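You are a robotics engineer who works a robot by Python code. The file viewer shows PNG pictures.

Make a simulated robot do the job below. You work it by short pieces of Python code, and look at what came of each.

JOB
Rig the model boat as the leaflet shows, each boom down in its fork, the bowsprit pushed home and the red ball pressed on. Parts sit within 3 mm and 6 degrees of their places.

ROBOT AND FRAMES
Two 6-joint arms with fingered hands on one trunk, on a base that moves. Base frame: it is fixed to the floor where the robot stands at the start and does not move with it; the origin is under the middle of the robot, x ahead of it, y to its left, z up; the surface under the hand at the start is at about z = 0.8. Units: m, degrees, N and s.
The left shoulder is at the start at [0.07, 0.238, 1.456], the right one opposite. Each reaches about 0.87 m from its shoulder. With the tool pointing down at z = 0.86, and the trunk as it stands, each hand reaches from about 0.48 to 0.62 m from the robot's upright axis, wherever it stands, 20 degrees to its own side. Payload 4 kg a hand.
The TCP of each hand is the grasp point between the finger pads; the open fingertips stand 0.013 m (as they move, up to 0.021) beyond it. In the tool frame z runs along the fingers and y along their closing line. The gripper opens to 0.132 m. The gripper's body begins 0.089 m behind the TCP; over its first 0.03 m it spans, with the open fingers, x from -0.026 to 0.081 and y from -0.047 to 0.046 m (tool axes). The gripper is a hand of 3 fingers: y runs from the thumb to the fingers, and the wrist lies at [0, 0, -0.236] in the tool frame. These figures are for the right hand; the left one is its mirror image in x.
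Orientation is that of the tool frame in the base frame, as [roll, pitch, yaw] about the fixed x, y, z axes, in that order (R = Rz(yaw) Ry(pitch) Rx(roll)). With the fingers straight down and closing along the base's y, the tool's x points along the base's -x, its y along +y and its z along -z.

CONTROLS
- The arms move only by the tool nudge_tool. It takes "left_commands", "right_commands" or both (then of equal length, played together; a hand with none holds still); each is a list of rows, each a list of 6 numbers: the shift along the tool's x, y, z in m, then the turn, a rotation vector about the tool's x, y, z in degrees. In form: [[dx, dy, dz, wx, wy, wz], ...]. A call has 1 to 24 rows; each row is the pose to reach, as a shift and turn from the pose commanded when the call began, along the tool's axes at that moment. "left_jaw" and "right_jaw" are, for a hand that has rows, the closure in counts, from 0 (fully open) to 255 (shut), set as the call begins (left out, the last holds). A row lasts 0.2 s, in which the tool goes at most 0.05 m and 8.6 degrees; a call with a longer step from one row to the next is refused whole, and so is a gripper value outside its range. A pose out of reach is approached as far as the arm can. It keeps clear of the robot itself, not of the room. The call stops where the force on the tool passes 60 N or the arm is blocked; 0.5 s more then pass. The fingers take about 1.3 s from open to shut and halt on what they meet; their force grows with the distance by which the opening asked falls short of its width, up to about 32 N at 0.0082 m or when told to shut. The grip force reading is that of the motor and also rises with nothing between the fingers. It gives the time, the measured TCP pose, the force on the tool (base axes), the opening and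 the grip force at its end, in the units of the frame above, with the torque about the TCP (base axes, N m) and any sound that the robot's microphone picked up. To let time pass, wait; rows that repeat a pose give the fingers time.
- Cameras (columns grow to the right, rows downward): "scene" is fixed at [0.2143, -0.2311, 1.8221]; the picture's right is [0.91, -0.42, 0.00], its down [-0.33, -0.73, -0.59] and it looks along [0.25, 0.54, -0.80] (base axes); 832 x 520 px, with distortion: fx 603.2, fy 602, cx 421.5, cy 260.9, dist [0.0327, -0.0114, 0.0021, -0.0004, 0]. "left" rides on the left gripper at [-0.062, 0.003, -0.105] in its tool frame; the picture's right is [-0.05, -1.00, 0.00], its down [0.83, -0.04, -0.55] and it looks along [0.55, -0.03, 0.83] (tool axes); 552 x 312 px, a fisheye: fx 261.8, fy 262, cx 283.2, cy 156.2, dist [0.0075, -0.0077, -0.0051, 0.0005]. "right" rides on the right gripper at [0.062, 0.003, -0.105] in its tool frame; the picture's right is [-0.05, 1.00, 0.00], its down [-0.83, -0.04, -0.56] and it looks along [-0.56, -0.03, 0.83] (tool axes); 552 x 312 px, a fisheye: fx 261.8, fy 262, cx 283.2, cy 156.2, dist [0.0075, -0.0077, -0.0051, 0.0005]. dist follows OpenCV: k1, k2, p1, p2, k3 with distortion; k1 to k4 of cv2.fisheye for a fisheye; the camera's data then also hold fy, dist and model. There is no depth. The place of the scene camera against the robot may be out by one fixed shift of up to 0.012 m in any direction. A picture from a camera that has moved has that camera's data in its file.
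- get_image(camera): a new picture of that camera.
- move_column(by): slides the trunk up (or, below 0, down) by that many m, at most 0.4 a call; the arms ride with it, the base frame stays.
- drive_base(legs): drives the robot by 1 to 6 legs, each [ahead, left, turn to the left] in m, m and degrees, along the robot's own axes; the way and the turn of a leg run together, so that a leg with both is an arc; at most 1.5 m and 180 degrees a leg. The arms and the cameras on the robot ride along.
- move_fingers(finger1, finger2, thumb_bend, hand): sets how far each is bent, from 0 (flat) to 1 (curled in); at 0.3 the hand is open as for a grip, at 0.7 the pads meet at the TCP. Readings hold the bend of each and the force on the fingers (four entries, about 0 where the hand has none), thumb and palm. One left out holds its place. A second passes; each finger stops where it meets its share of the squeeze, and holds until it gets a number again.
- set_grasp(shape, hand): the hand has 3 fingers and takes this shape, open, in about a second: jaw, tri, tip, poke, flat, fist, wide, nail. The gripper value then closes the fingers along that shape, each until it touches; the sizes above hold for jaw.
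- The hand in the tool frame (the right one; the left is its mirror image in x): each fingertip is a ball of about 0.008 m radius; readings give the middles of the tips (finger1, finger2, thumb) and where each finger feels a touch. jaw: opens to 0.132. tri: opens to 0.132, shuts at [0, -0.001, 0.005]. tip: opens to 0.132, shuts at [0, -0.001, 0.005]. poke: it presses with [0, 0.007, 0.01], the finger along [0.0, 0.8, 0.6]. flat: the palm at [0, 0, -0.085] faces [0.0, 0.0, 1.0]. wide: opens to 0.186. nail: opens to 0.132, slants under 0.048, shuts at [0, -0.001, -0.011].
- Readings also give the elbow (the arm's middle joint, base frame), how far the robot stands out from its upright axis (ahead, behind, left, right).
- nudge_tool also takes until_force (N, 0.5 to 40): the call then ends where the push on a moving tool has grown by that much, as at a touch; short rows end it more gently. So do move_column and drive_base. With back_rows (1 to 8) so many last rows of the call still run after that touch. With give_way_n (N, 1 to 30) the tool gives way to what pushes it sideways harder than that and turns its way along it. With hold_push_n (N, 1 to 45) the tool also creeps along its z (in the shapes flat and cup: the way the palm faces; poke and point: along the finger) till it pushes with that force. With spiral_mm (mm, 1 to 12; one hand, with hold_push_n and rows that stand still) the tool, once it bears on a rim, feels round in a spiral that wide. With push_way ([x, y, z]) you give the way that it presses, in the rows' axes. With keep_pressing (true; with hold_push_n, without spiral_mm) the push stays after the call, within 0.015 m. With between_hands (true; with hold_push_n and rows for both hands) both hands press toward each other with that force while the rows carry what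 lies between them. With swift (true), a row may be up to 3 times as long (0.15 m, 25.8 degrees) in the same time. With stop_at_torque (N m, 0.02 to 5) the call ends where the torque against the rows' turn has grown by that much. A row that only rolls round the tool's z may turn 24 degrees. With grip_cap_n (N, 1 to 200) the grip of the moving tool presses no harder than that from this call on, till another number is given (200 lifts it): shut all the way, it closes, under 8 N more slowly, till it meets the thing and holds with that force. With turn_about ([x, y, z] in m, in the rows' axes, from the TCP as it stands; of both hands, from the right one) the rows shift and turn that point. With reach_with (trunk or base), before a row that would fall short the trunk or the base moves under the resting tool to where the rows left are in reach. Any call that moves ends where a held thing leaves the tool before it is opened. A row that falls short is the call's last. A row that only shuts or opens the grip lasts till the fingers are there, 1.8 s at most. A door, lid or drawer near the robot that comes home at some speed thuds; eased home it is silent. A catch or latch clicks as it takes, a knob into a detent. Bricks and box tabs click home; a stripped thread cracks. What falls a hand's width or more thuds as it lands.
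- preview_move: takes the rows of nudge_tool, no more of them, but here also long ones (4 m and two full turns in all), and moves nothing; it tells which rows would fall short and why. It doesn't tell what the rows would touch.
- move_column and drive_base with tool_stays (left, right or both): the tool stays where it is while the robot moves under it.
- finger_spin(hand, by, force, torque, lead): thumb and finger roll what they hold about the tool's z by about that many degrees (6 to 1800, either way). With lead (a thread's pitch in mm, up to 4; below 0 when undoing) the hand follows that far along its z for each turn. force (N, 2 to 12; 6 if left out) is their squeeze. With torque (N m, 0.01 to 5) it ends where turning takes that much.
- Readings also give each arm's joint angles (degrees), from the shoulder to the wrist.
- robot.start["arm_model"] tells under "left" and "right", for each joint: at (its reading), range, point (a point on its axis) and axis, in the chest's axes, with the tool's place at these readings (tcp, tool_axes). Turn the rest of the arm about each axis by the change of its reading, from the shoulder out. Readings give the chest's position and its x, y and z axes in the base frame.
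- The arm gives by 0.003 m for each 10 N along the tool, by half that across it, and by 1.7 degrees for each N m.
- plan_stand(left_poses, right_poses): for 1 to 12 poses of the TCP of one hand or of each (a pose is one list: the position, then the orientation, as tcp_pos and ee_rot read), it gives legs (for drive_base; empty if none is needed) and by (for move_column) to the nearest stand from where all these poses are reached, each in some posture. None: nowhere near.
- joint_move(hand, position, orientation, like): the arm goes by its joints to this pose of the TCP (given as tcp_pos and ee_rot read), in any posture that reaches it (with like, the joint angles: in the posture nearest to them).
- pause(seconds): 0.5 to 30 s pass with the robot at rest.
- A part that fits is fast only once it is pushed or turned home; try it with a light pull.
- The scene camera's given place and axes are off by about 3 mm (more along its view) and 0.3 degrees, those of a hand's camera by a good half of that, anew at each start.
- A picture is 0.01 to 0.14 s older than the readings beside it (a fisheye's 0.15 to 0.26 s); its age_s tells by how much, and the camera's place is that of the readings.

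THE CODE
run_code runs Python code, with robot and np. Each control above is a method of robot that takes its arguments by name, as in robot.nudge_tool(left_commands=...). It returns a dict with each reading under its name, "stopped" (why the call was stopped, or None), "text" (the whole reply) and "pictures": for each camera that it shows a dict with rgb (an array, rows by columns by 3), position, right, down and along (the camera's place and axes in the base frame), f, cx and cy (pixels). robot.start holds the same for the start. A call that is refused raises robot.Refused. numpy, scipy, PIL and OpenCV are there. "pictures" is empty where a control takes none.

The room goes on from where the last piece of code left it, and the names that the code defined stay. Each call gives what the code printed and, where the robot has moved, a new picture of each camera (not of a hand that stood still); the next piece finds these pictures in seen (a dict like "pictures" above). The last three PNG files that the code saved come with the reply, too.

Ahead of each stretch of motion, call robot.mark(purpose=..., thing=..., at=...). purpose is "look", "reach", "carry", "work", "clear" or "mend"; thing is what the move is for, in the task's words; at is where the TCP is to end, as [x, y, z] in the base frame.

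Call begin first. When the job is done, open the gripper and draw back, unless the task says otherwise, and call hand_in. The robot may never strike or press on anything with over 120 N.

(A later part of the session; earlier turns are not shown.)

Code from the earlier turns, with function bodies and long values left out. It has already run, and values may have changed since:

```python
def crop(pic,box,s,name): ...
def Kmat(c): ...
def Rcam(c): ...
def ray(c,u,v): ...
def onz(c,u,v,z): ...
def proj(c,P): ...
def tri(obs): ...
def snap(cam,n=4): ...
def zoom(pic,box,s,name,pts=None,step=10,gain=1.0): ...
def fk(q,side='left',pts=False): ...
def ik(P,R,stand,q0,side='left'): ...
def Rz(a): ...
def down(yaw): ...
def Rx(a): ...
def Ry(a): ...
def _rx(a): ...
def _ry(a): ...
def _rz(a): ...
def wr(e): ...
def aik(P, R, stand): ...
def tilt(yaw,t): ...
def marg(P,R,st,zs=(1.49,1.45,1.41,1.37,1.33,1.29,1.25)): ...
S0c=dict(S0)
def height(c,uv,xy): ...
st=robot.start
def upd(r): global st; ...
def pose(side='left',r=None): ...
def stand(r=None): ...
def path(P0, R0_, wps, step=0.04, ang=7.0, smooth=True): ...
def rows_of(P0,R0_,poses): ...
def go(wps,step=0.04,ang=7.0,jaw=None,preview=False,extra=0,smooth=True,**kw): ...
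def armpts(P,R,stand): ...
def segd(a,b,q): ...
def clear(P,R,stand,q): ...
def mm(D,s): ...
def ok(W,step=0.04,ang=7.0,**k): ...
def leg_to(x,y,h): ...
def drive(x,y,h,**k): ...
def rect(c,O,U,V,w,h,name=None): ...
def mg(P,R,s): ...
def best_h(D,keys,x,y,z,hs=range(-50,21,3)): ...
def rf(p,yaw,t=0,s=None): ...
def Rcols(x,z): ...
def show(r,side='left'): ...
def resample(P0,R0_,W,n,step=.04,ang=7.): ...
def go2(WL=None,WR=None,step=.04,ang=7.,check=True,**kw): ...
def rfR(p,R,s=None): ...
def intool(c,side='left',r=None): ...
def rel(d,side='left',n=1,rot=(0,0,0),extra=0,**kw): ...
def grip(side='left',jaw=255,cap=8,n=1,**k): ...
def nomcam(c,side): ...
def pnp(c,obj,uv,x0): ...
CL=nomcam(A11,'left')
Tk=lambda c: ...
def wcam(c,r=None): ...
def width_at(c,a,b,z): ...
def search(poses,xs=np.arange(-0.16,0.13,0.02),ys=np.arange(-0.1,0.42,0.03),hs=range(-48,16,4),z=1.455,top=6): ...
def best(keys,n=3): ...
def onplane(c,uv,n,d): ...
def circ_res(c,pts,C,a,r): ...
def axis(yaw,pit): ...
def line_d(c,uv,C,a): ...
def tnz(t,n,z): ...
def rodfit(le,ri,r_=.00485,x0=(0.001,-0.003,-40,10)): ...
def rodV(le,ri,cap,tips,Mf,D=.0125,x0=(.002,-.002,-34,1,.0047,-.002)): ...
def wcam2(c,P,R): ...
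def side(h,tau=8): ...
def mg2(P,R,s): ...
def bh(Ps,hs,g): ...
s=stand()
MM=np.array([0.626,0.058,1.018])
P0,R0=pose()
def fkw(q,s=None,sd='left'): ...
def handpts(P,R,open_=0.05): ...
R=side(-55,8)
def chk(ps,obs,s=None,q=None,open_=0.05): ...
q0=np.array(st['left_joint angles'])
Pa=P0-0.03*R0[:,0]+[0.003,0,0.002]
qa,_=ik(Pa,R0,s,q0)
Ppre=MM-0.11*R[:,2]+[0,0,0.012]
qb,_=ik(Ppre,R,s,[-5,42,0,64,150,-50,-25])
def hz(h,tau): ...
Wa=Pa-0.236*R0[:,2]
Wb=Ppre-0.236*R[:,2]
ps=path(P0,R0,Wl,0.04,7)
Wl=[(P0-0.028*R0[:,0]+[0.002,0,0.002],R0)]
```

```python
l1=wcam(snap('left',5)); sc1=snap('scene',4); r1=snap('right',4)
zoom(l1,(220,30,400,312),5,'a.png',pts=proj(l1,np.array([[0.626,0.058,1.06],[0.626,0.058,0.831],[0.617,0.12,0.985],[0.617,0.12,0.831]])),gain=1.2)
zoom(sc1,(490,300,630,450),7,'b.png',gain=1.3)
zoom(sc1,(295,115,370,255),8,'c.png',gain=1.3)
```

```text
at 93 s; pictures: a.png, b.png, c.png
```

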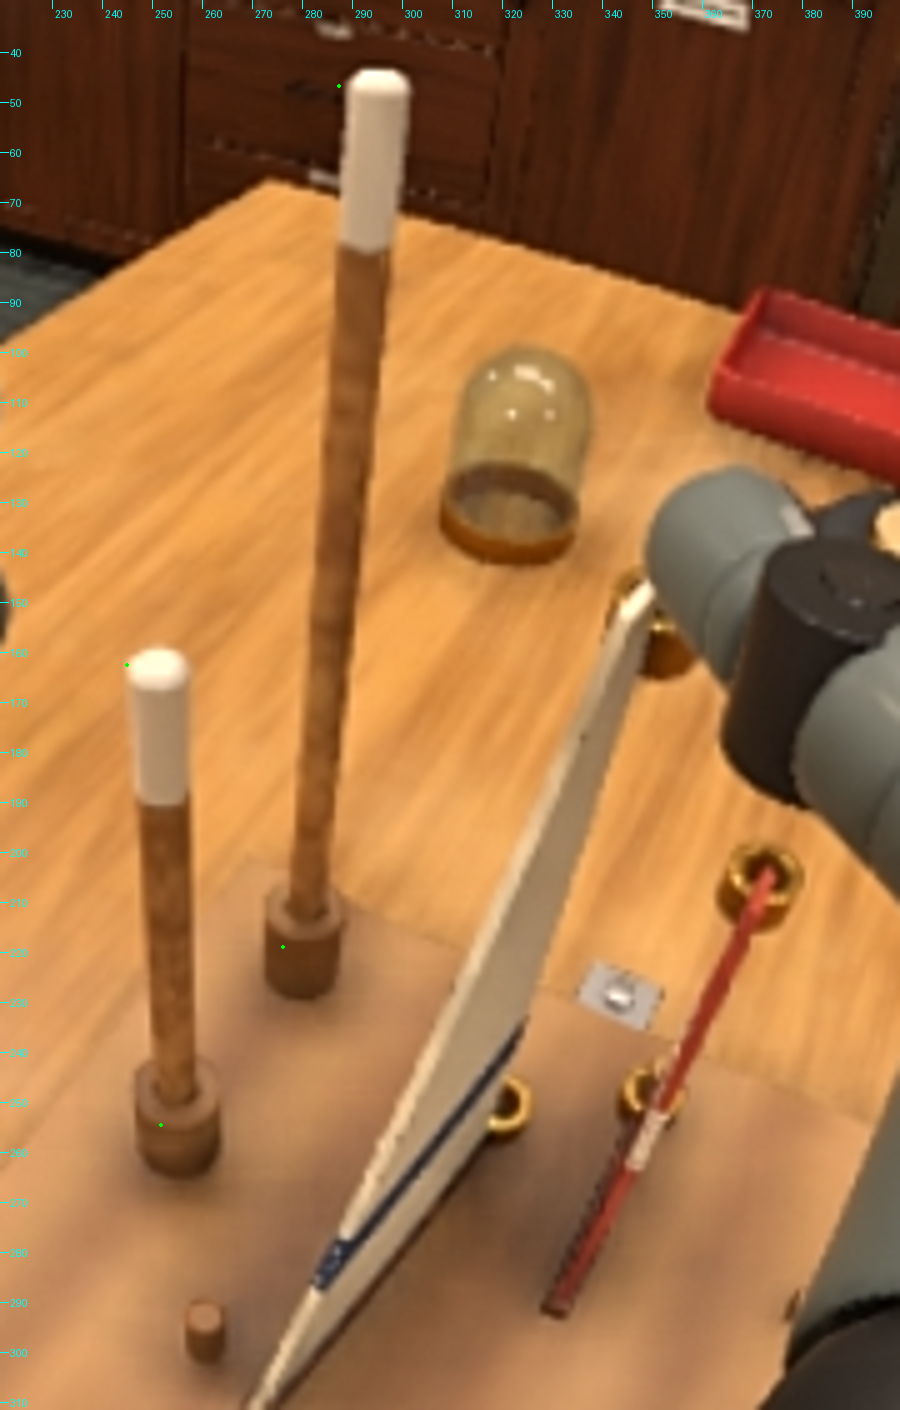

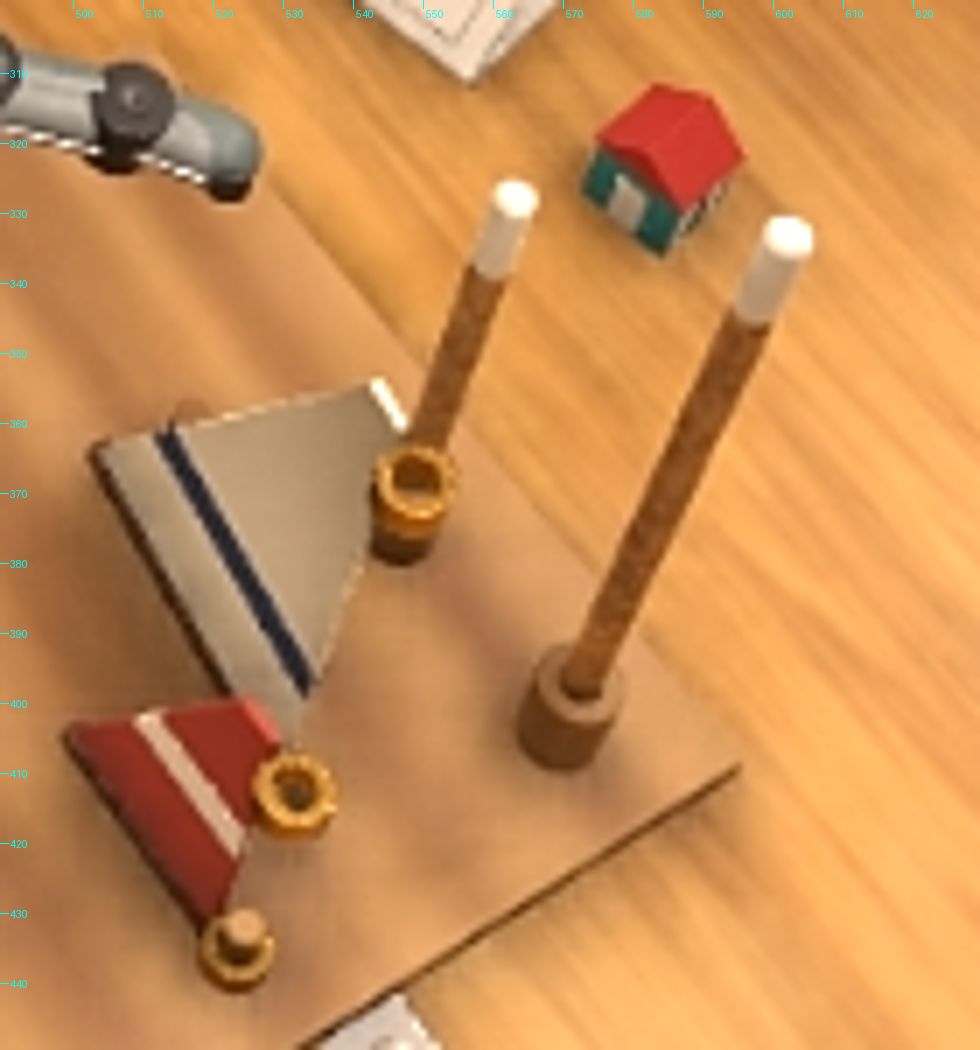

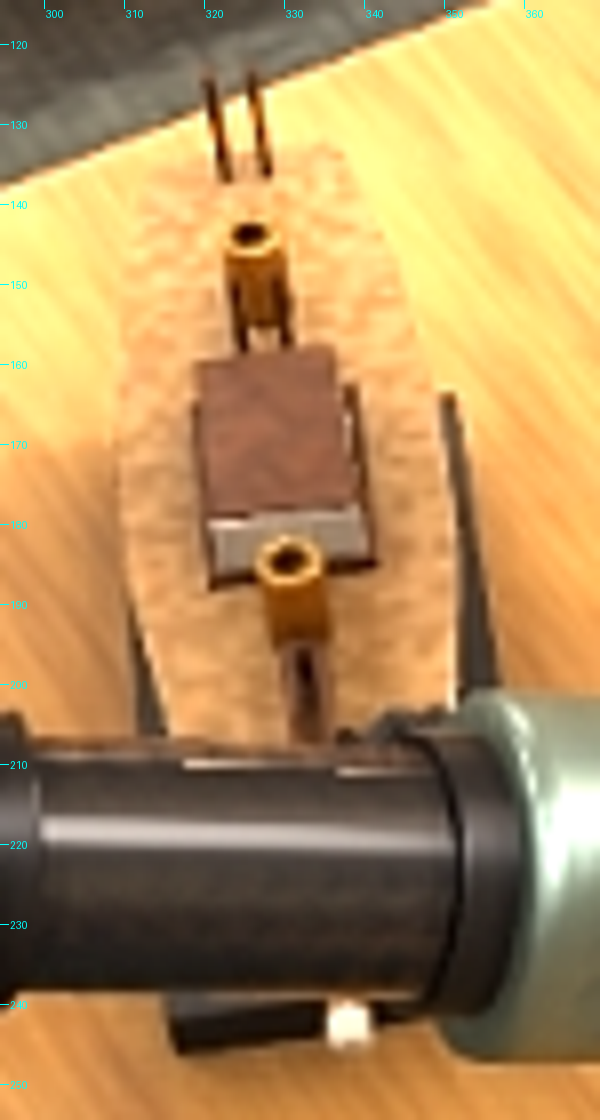

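```python
for z in (0.826,0.831,0.836):
    print(z,onz(l1,280.2,210,z).round(4),onz(l1,255,247.5,z).round(4), 'scene',onz(S0c,571.5,396.5,z).round(4))
print(tri([(l1,295.2,45.5),(S0c,602,332.5)]),tri([(l1,251,162),(S0c,563,327.5)]),tri([(l1,280.2,210),(S0c,571.5,396.5)]))
zoom(r1,(300,60,400,180),8,'a.png',gain=1.2)
print(r1['position'],r1['along'])
```

```text
0.826 [0.6325 0.039  0.826 ] [0.622  0.1077 0.826 ] scene [0.6294 0.0624 0.826 ]
0.831 [0.6305 0.0422 0.831 ] [0.6202 0.1097 0.831 ] scene [0.6272 0.061  0.831 ]
0.836 [0.6285 0.0454 0.836 ] [0.6184 0.1118 0.836 ] scene [0.6251 0.0595 0.836 ]
(array([0.6208, 0.0572, 1.0631]), [array([-1.6, -1.3]), array([-0.7,  0.9])]) (array([0.612 , 0.119 , 0.9882]), [array([-0.6, -0.5]), array([-0.3,  0.3])]) (array([0.6207, 0.0553, 0.8509]), [array([0.9, 0.9]), array([ 0.9, -0.5])])
[ 0.2314 -0.4232  1.2429] [ 0.2981  0.7762 -0.5554]
at 93 s; pictures: a.png
```

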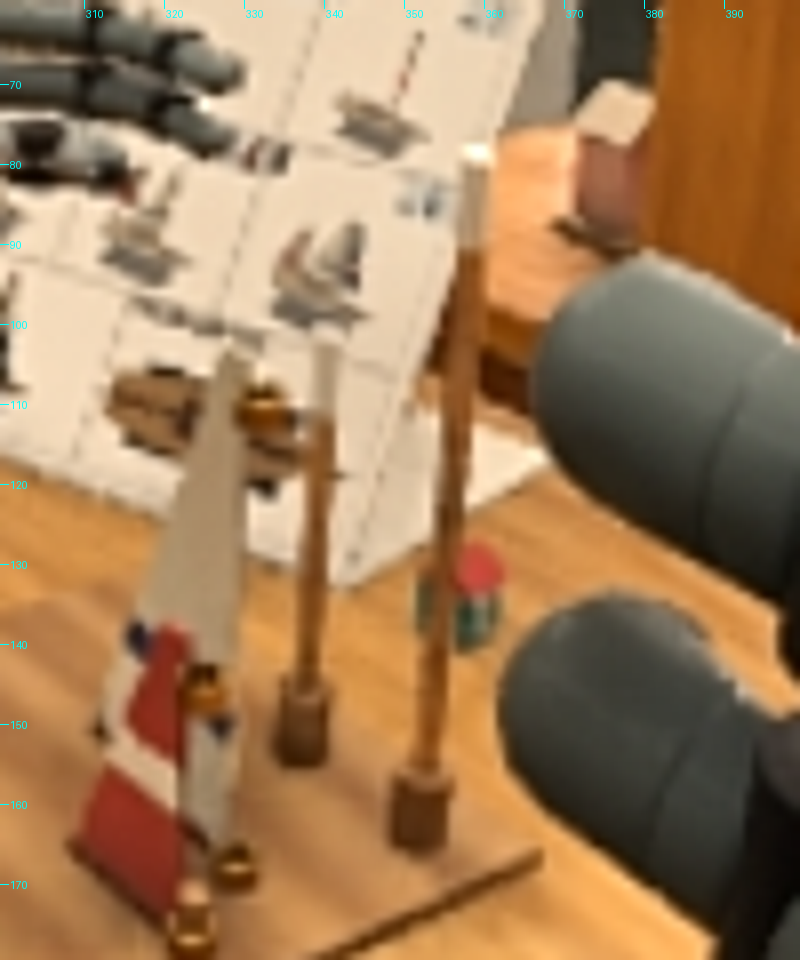

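```python
R=side(-55,8)
MM=np.array([0.6208,0.0568,1.017])-0.004*R[:,2]
go2([(MM-0.04*R[:,2],R)],step=0.03)
l2=wcam(snap('left',5))
zoom(l2,(220,0,380,312),4,'a.png',pts=proj(l2,np.array([[0.6208,0.0572,1.063],[0.6207,0.0553,0.851],[0.612,0.119,0.988]])),gain=1.2)
```

```text
left stopped None t 94.1 pos [0.5966, 0.0908, 1.0206] rot [178.5, 82.1, 123.5] F [-0.2, -0.2, -0.4]  M [-0.01, 0.0, -0.02] w 0.0641 gf 0.2
   q [5.8, 32.8, 0.0, 58.1, 133.0, -49.7, -21.2] stand (-0.1058, -0.0347, -23.3, 1.4553) ff [0.0, 0.0, 0.0, 0.1, 0.0, 0.0] {}
at 94 s; pictures: scene, right, left, a.png
```

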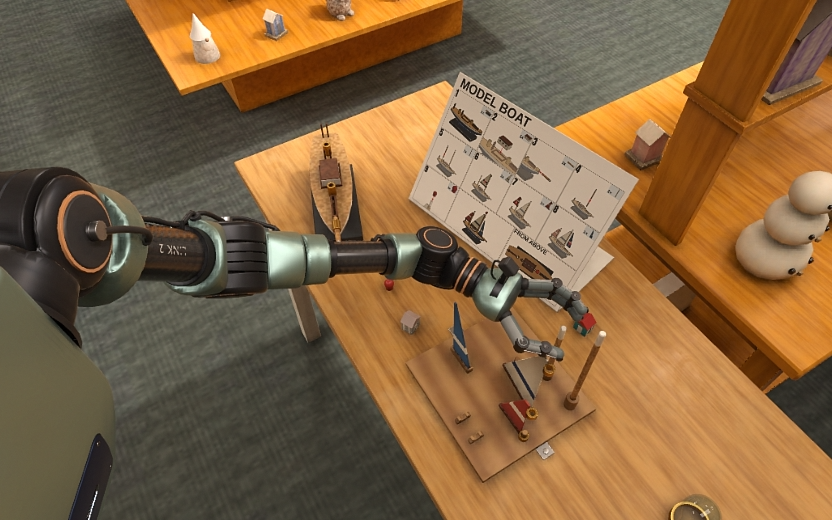

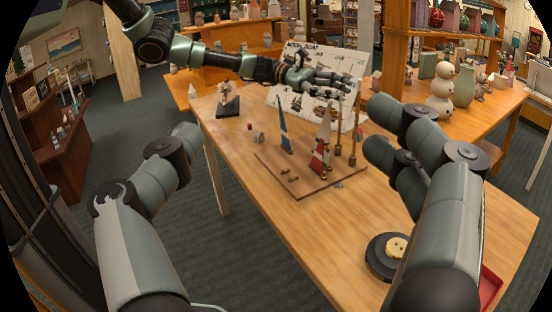

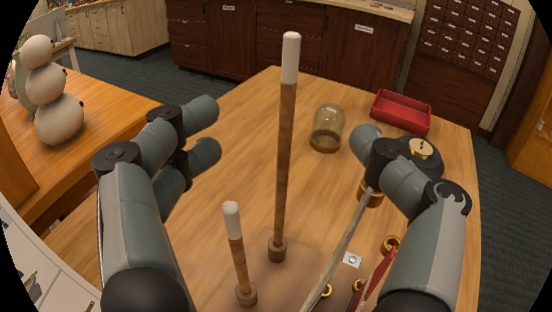

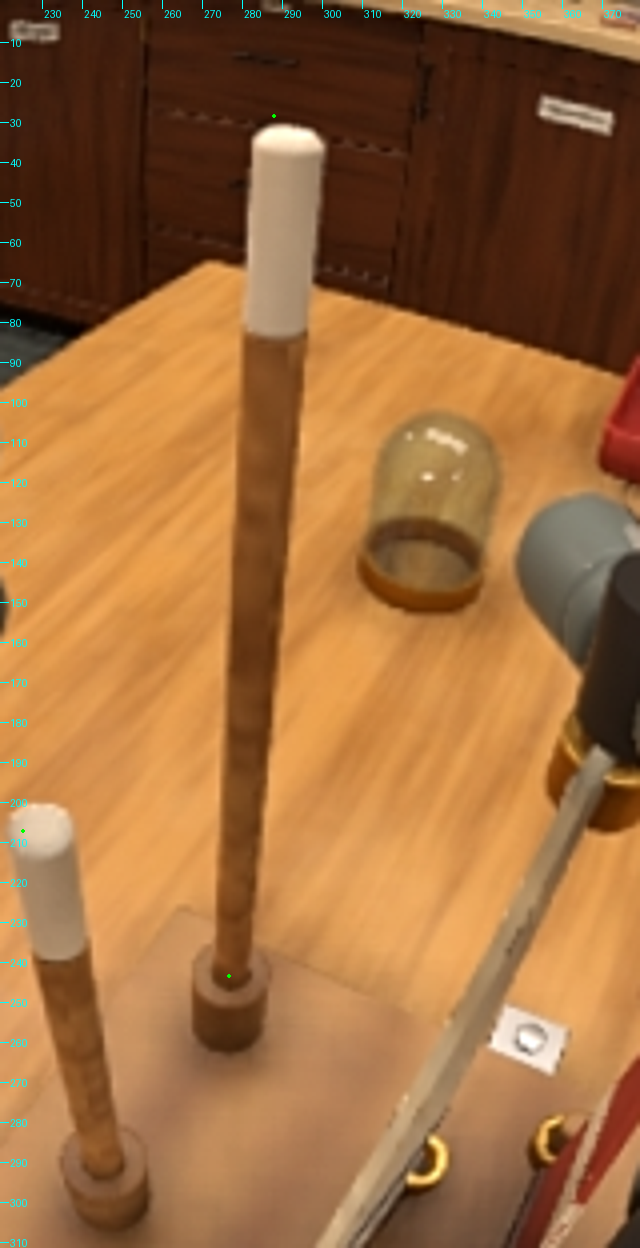

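```python
for nm,a,b in (('top',(295.2,45.5),(291.5,33)),('cup',(280.2,210),(277.5,242.5)),('miz top',(251,162.5),(229.8,206)),('miz cup',(255,247.5),(245.7,290)),('capedge',(292.5,79.3),(288.5,83))):
    p,e=tri([(l1,*a),(l2,*b)]); print(nm,p.round(4),e)
def edges(c,v,u0,u1,ch=None):
    a=c['rgb'][v-1:v+2,u0:u1+1].astype(float).mean(0); g=a.sum(1) if ch is None else a[:,ch]
    hi=np.median(np.sort(g)[-6:]); out=[]
    lo1=g[:2].mean(); lo2=g[-2:].mean()
    i=np.argmax(g>(lo1+g[np.argmax(g>lo1+0.5*(hi-lo1))+2])/2); t=(lo1+g[i+2])/2; e1=u0+i-1+(t-g[i-1])/(g[i]-g[i-1])
    gr=g[::-1]; i=np.argmax(gr>(lo2+gr[np.argmax(gr>lo2+0.4*(hi-lo2))+2])/2); t=(lo2+gr[i+2])/2; e2=u1-(i-1+(t-gr[i-1])/(gr[i]-gr[i-1]))
    return e1,e2
for c,vs,u0,u1 in ((l1,(52,56,60),282,308),(l2,(42,50,58),274,307)):
    for v in vs:
        e1,e2=edges(c,v,u0,u1); a=np.arccos(ray(c,e1,v)@ray(c,e2,v)/np.linalg.norm(ray(c,e1,v))/np.linalg.norm(ray(c,e2,v)))
        d=ray(c,(e1+e2)/2,v); d=d/np.linalg.norm(d)
        print(v,round(e1,2),round(e2,2),round(a,4),[(np.array(c['position'])+d*D/2/np.sin(a/2)).round(4) for D in (0.010,0.0105)])
print(l1['position'],l2['position'])
```

```text
top [0.6365 0.0295 1.0524] [array([ 0.1, -0. ]), array([-0.1,  0. ])]
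cup [0.6218 0.0539 0.8503] [array([0.8, 0.1]), array([-1. , -0.1])]
miz top [0.6161 0.1132 0.9802] [array([0.7, 0.4]), array([-1. , -0.5])]
miz cup [0.616  0.1137 0.8413] [array([0.4, 0.1]), array([-0.5, -0.1])]
capedge [0.6116 0.0684 1.0384] [array([0.6, 0.5]), array([-0.9, -0.7])]
52 288.69 301.08 0.0461 [array([0.6216, 0.0531, 1.0553]), array([0.6271, 0.0443, 1.0519])]
56 288.4 300.65 0.0456 [array([0.6221, 0.0523, 1.0514]), array([0.6276, 0.0435, 1.0478])]
60 288.05 300.23 0.0454 [array([0.622 , 0.0526, 1.048 ]), array([0.6275, 0.0438, 1.0442])]
42 282.24 300.02 0.0657 [array([0.6243, 0.0479, 1.0528]), array([0.6283, 0.0417, 1.0506])]
50 281.56 299.63 0.0671 [array([0.622 , 0.0515, 1.0493]), array([0.6258, 0.0456, 1.047 ])]
58 281.27 298.69 0.065 [array([0.6237, 0.0489, 1.0433]), array([0.6276, 0.0429, 1.0407])]
[0.5125 0.2278 1.1239] [0.5452 0.1704 1.096 ]
at 94 s; pictures: none, as the robot has not moved
```

```python
sc2=snap('scene',6)
P,Rn=pose(); tips=P+np.array(st['left_fingertips'])@Rn.T
pts=proj(S0c,np.r_[tips,[[0.622,0.053,1.06],[0.622,0.053,1.017],[0.622,0.053,0.85]]]); print(pts)
zoom(sc2,(530,300,620,380),12,'a.png',pts=pts,gain=1.3,step=5)
```

```text
[[584.0827 313.7572]
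 [578.5549 321.1197]
 [560.3099 358.1639]
 [603.2014 336.5439]
 [596.2482 350.7672]
 [573.6781 397.071 ]]
at 94 s; pictures: a.png
```

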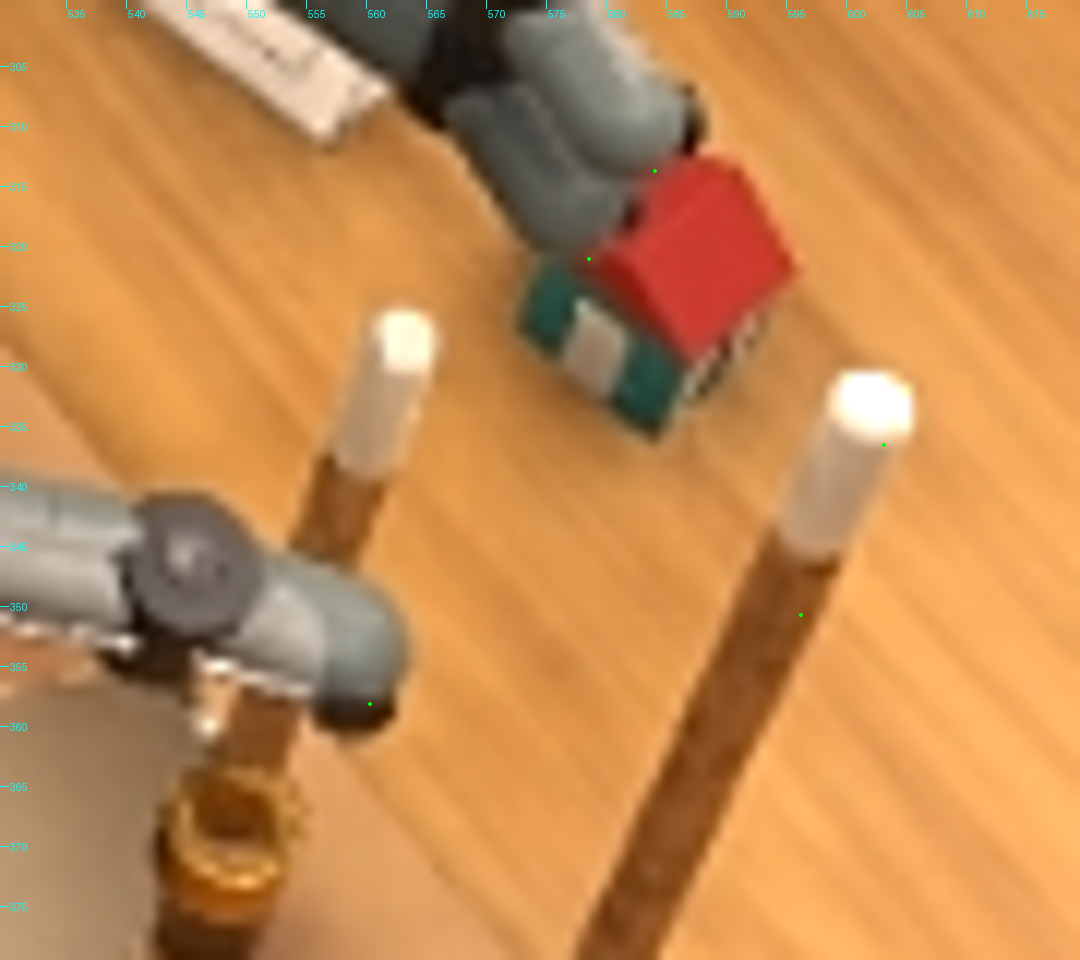

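```python
P,Rn=pose()
m=height(l2,(287.2,100),(0.6228,0.0513)); print(m)
m2=height(l2,(284.5,130),(0.6228,0.0513)); print(m2)
mp=np.array([m[0],m[1],1.016]); d=Rn.T@(mp-P); print(d)
rel(d-[0,0,0.0042],n=2)
l3=wcam(snap('left',4)); sc3=snap('scene',5)
P,Rn=pose(); tips=P+np.array(st['left_fingertips'])@Rn.T
zoom(sc3,(550,305,640,385),12,'a.png',gain=1.3,step=5)
zoom(l3,(150,0,420,312),3.3,'b.png',pts=proj(CL,np.array([[x,0,0.0045+x*0.14] for x in (-0.04,-0.012,0,0.012,0.05,0.1,0.165)])),gain=1.2)
```

```text
[0.6224 0.051  1.0165]
[0.6227 0.0513 0.9935]
[-0.002  -0.0017  0.0475]
left stopped None t 95.7 pos [0.6207, 0.0546, 1.0152] rot [178.3, 82.1, 123.4] F [0.5, 0.1, 0.1]  M [0.02, -0.04, -0.01] w 0.0641 gf 0.0
   q [13.2, 28.2, 0.0, 51.2, 127.0, -50.3, -21.2] stand (-0.1058, -0.0347, -23.3, 1.4553) ff [0.0, 0.1, 0.1, 0.1, 0.0, 0.0] {}
at 96 s; pictures: scene, left, a.png, b.png
```

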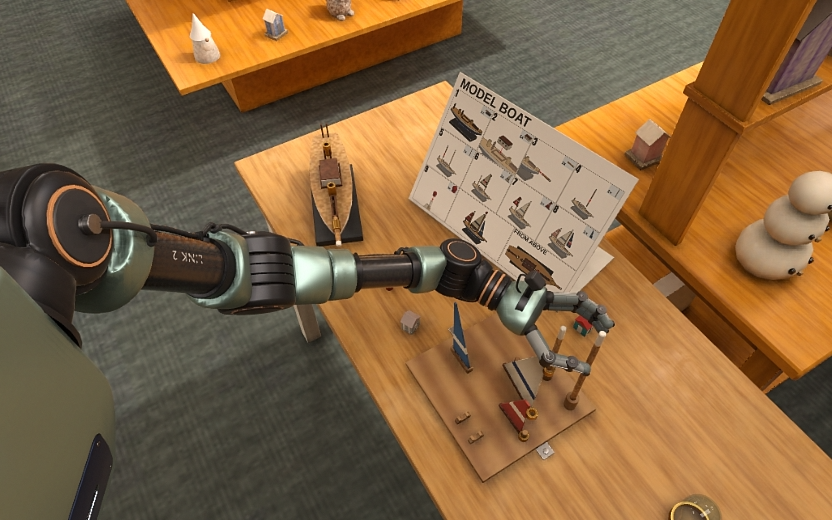

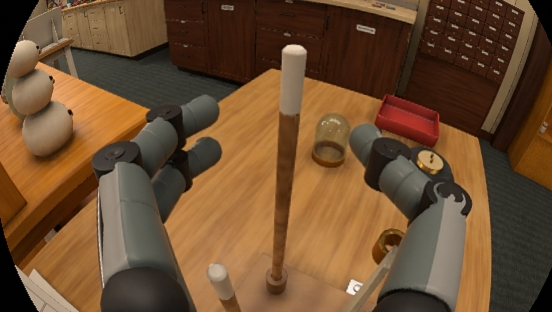

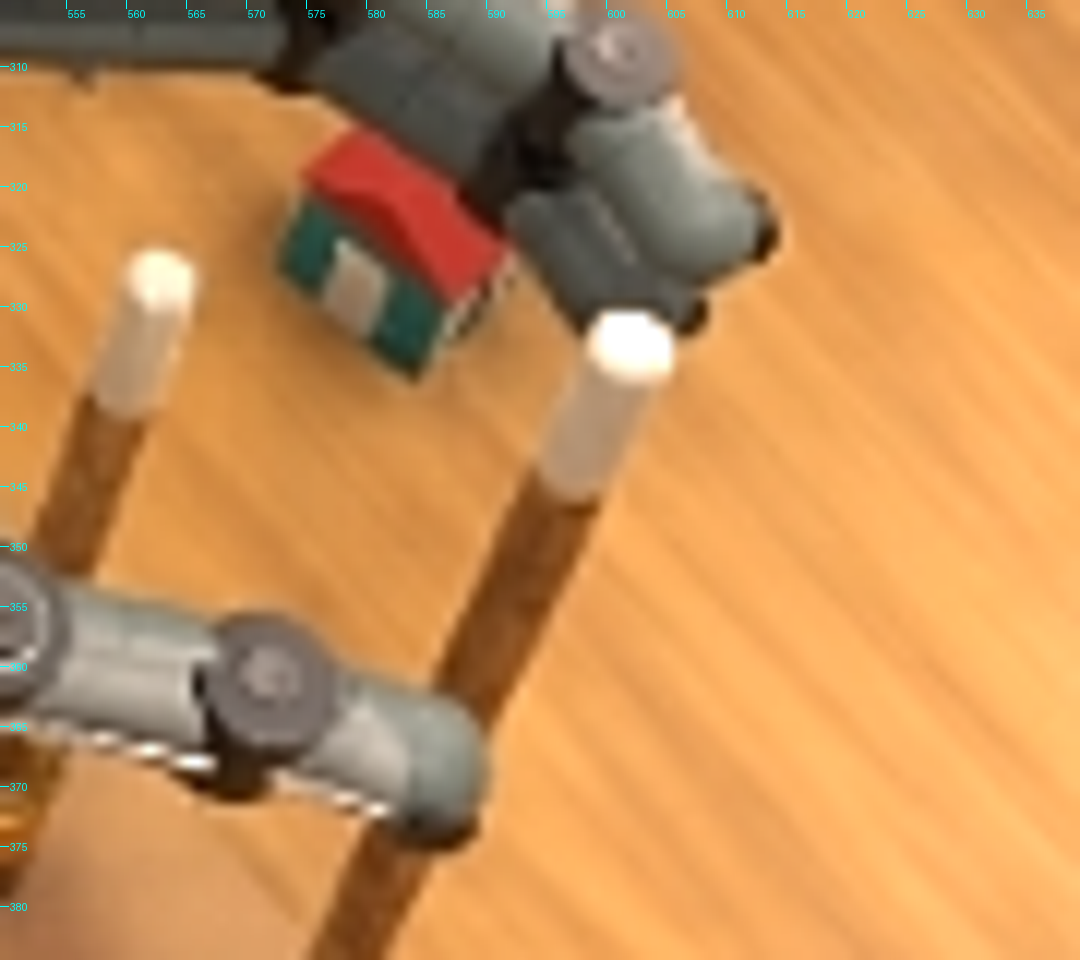

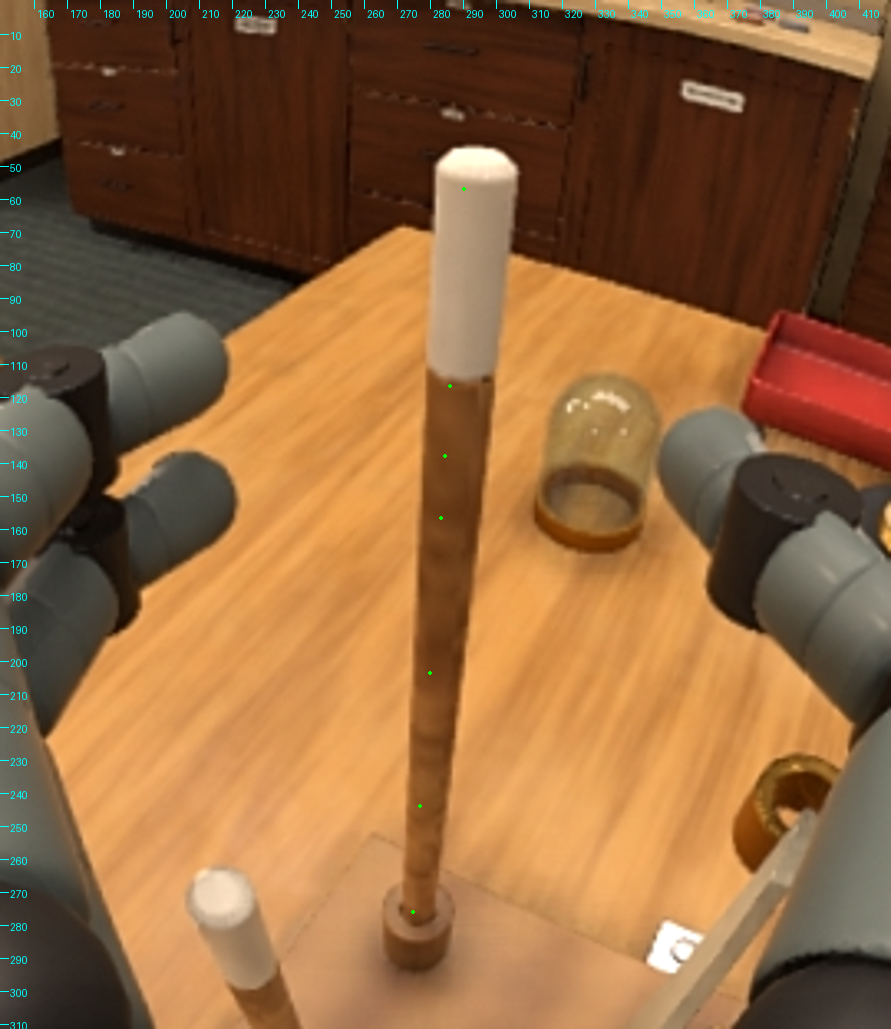

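```python
r=upd(robot.nudge_tool(left_commands=[[0,-0.0008,0.001,0,0,0]]*2,left_jaw=255,grip_cap_n=12)); show(r); print(r['left_fingertips'])
l4=wcam(snap('left',4))
zoom(l4,(150,0,420,312),3.3,'b.png',gain=1.2)
```

```text
left stopped None t 96.6 pos [0.6203, 0.0551, 1.0173] rot [178.4, 82.1, 123.3] F [0.8, 0.5, -0.3]  M [0.0, 0.0, -0.03] w 0.0456 gf 0.0
   q [13.1, 28.2, 0.0, 51.6, 127.0, -50.1, -21.0] stand (-0.1058, -0.0347, -23.3, 1.4553) ff [0.0, 0.0, 0.0, 0.0, 0.1, 0.0] {}
[[-0.0125, 0.0306, 0.0049], [0.0127, 0.0307, 0.0052], [-0.001, -0.0322, 0.0044]]
at 97 s; pictures: scene, right, left, b.png
```

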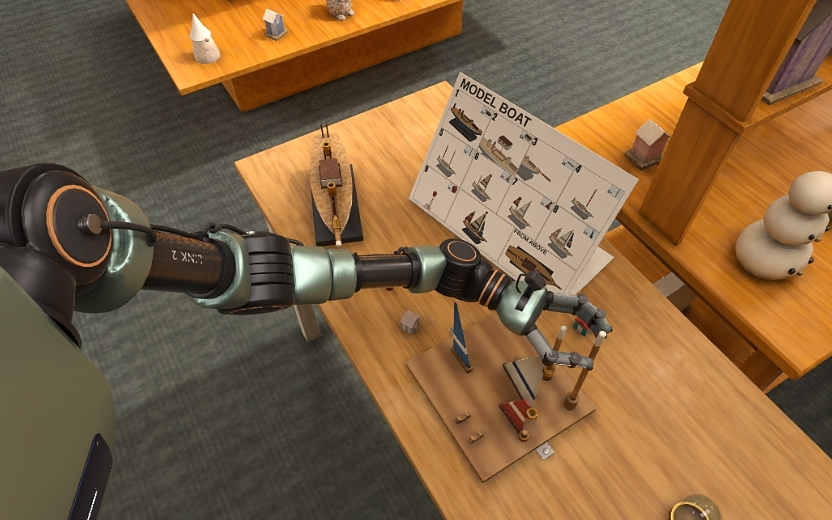

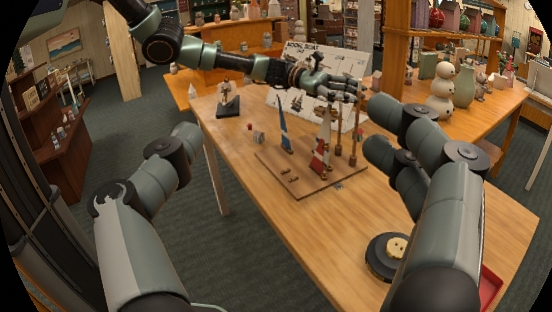

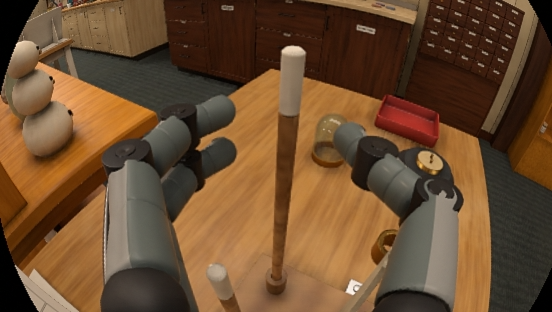

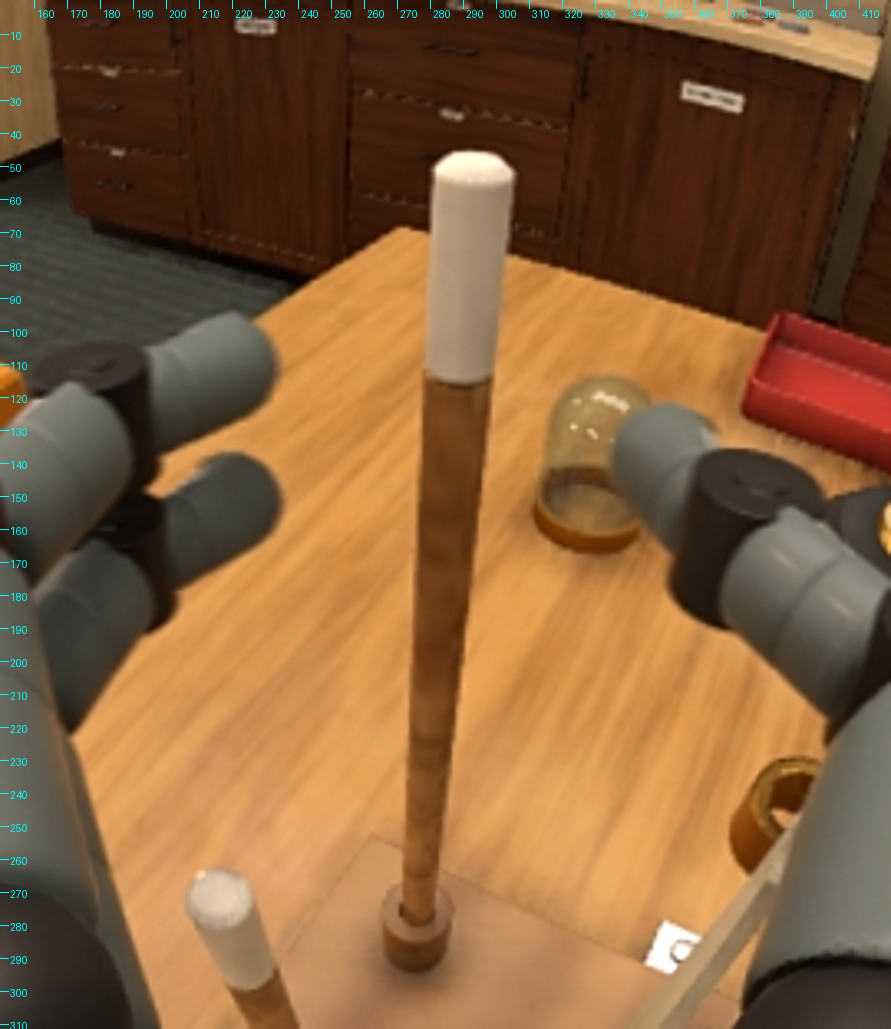

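```python
grip('left',255,12)
l4=wcam(snap('left',4))
zoom(l4,(150,0,420,312),3.3,'b.png',gain=1.2)
```

```text
left stopped None t 98.5 pos [0.6203, 0.0552, 1.0173] rot [178.3, 82.1, 123.3] F [0.1, -1.1, 0.1] [-0.08, 0.3, -0.06] M [0.01, -0.01, 0.02] w 0.0039 gf 12.5
   q [13.1, 28.3, 0.0, 51.6, 127.0, -50.1, -21.0] stand (-0.1058, -0.0347, -23.3, 1.4553) ff [4.8, 3.1, 0.0, 0.1, 8.0, 0.0] {'left_touch': [[-0.0115, 0.0032, 0.0071], [0.011, 0.0025, 0.0078], [0.0001, -0.0062, 0.0063]]}
   tips [[-0.0115, 0.0097, 0.0061], [0.0123, 0.0084, 0.0054], [0.0003, -0.0119, 0.0044]]
at 98 s; pictures: scene, left, b.png
```

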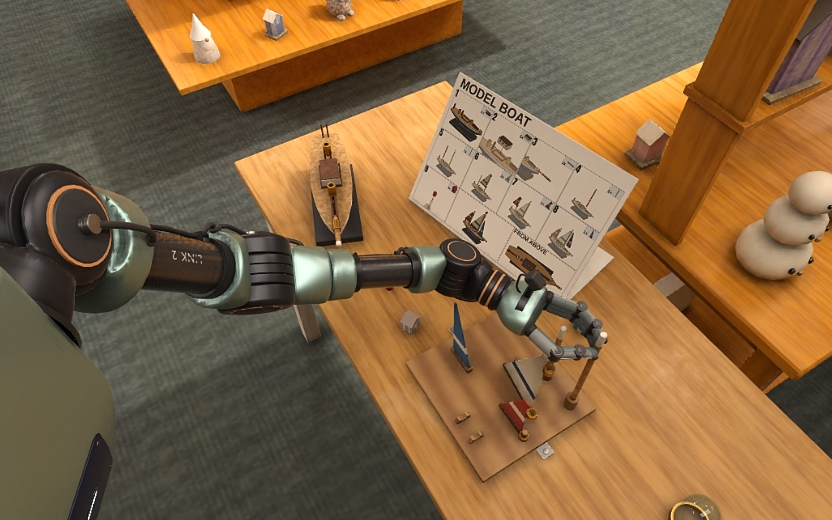

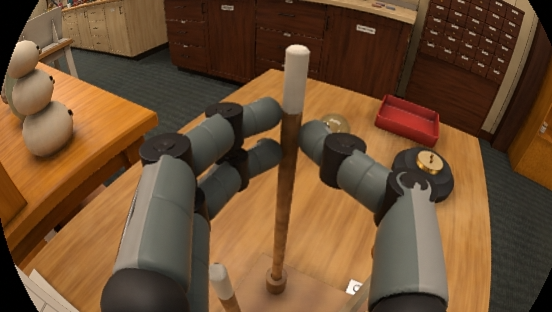

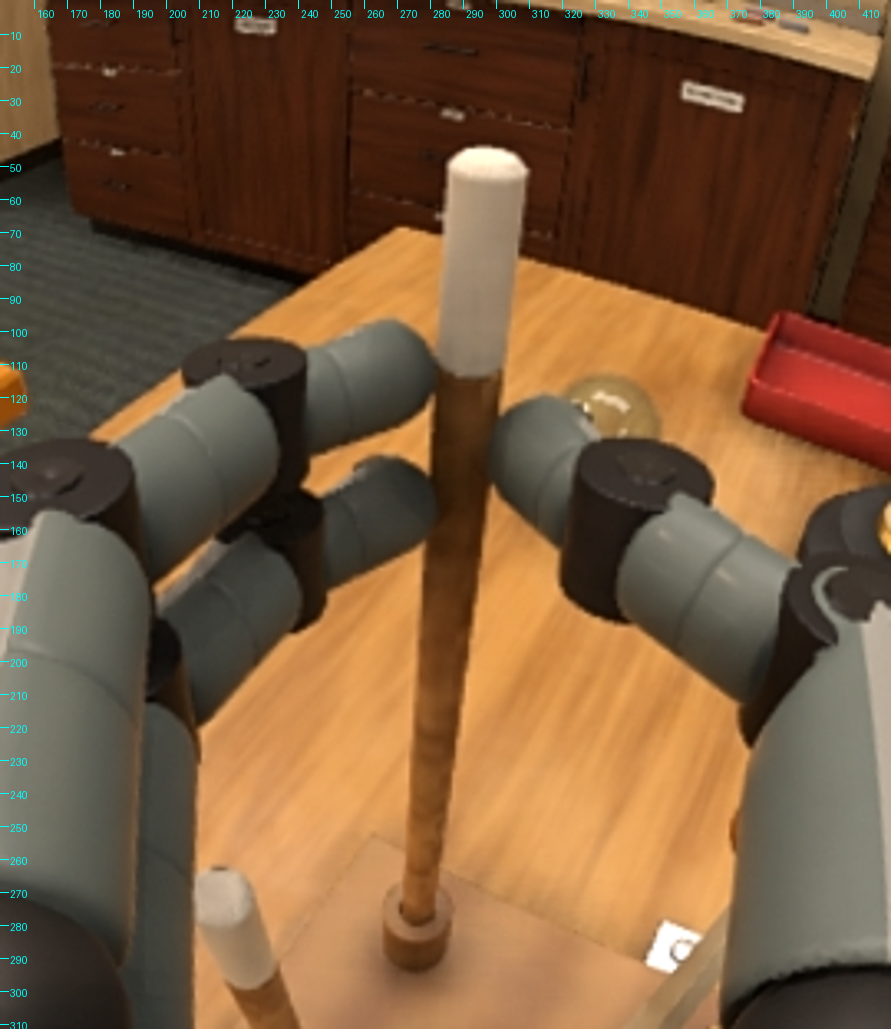

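```python
def avg(n=8):
    T=[];C=[];F=[]
    for i in range(n):
        r=robot.get_image(camera='left')
        if 'left_touch' not in r: print(r.keys()); break
        T.append(r['left_fingertips']); F.append(r['left_finger forces'])
        C.append([t if isinstance(t,(list,tuple)) else [np.nan]*3 for t in r['left_touch']])
    if T: print('t',r['time_s'],'w',r['left_width'],'tips',np.mean(T,0).round(4).tolist(),'\n touch',np.nanmean(C,0).round(4).tolist(),'F',np.mean(F,0).round(1),'sd',np.std(C,0).round(4).max())
avg()
print(tri([(l3,293.7,47.5),(l2,291.5,33)]))
for c in (l3,l4):
  for v in (60,70,80,90):
    e1,e2=edges(c,v,272,316); cc=dict(CL); a=np.arccos(ray(cc,e1,v)@ray(cc,e2,v)/np.linalg.norm(ray(cc,e1,v))/np.linalg.norm(ray(cc,e2,v)))
    d=ray(cc,(e1+e2)/2,v); d=d/np.linalg.norm(d)
    print(v,round(e1,2),round(e2,2),round(a,4),(np.array(cc['position'])+d*0.010/2/np.sin(a/2)).round(4))
```

```text
dict_keys(['stopped', 'text', 'taken', 'pictures'])
(array([0.6216, 0.0518, 1.0594]), [array([-0.9,  0.1]), array([ 0.6, -0.1])])
60 281.28 305.51 0.0904 [-0.0377 -0.0016  0.0037]
70 281.68 304.56 0.0858 [-0.0321 -0.002   0.0085]
80 279.98 311.65 0.1192 [-0.0374 -0.0014 -0.024 ]
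90 279.75 287.51 0.0293 [ 0.0504 -0.0025  0.2179]
60 284.63 308.61 0.0895 [-0.0376 -0.003   0.0048]
70 271.89 307.51 0.1335 [-0.0426  0.001  -0.0318]
80 271.97 312.86 0.1539 [-0.0428  0.0006 -0.0421]
90 271.67 316.13 0.168 [-0.0423  0.0004 -0.048 ]
at 98 s; pictures: none, as the robot has not moved
```

```python
r=upd(robot.nudge_tool(left_commands=[[0,0,0,0,0,0],[0,0,0.004,0,0,0]],left_jaw=222)); show(r); print(r['left_fingertips'])
grip('left',255,14)
l4=wcam(snap('left',4))
zoom(l4,(150,0,420,312),3.3,'b.png',gain=1.2)
```

```text
left stopped None t 100.9 pos [0.6229, 0.052, 1.0174] rot [178.2, 82.1, 123.2] F [-0.1, 0.0, -0.6]  M [-0.04, 0.02, 0.03] w 0.0156 gf 0.0
   q [13.5, 28.0, 0.0, 51.5, 126.5, -49.9, -20.8] stand (-0.1058, -0.0347, -23.3, 1.4551) ff [0.1, 0.0, 0.0, 0.0, 0.1, 0.0] {}
[[-0.0124, 0.0171, 0.0064], [0.012, 0.0151, 0.0042], [0.0, -0.0182, 0.0044]]
left stopped None t 102.1 pos [0.6214, 0.0519, 1.0177] rot [178.2, 82.2, 123.3] F [1.2, -0.1, 0.3] [0.11, -0.04, -0.14] M [0.02, 0.02, 0.0] w 0.0051 gf 14.0
   q [13.4, 28.0, 0.0, 51.6, 126.6, -49.9, -20.8] stand (-0.1058, -0.0347, -23.3, 1.4551) ff [6.1, 6.9, 0.0, 0.0, 13.3, 0.1] {'left_touch': [[-0.0113, 0.0052, 0.0028], [0.0105, 0.0052, 0.0051], [0.0, -0.0046, 0.0028]]}
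   tips [[-0.0127, 0.0102, 0.0049], [0.0119, 0.009, 0.0058], [-0.0001, -0.0108, 0.0037]]
at 102 s; pictures: scene, b.png
```

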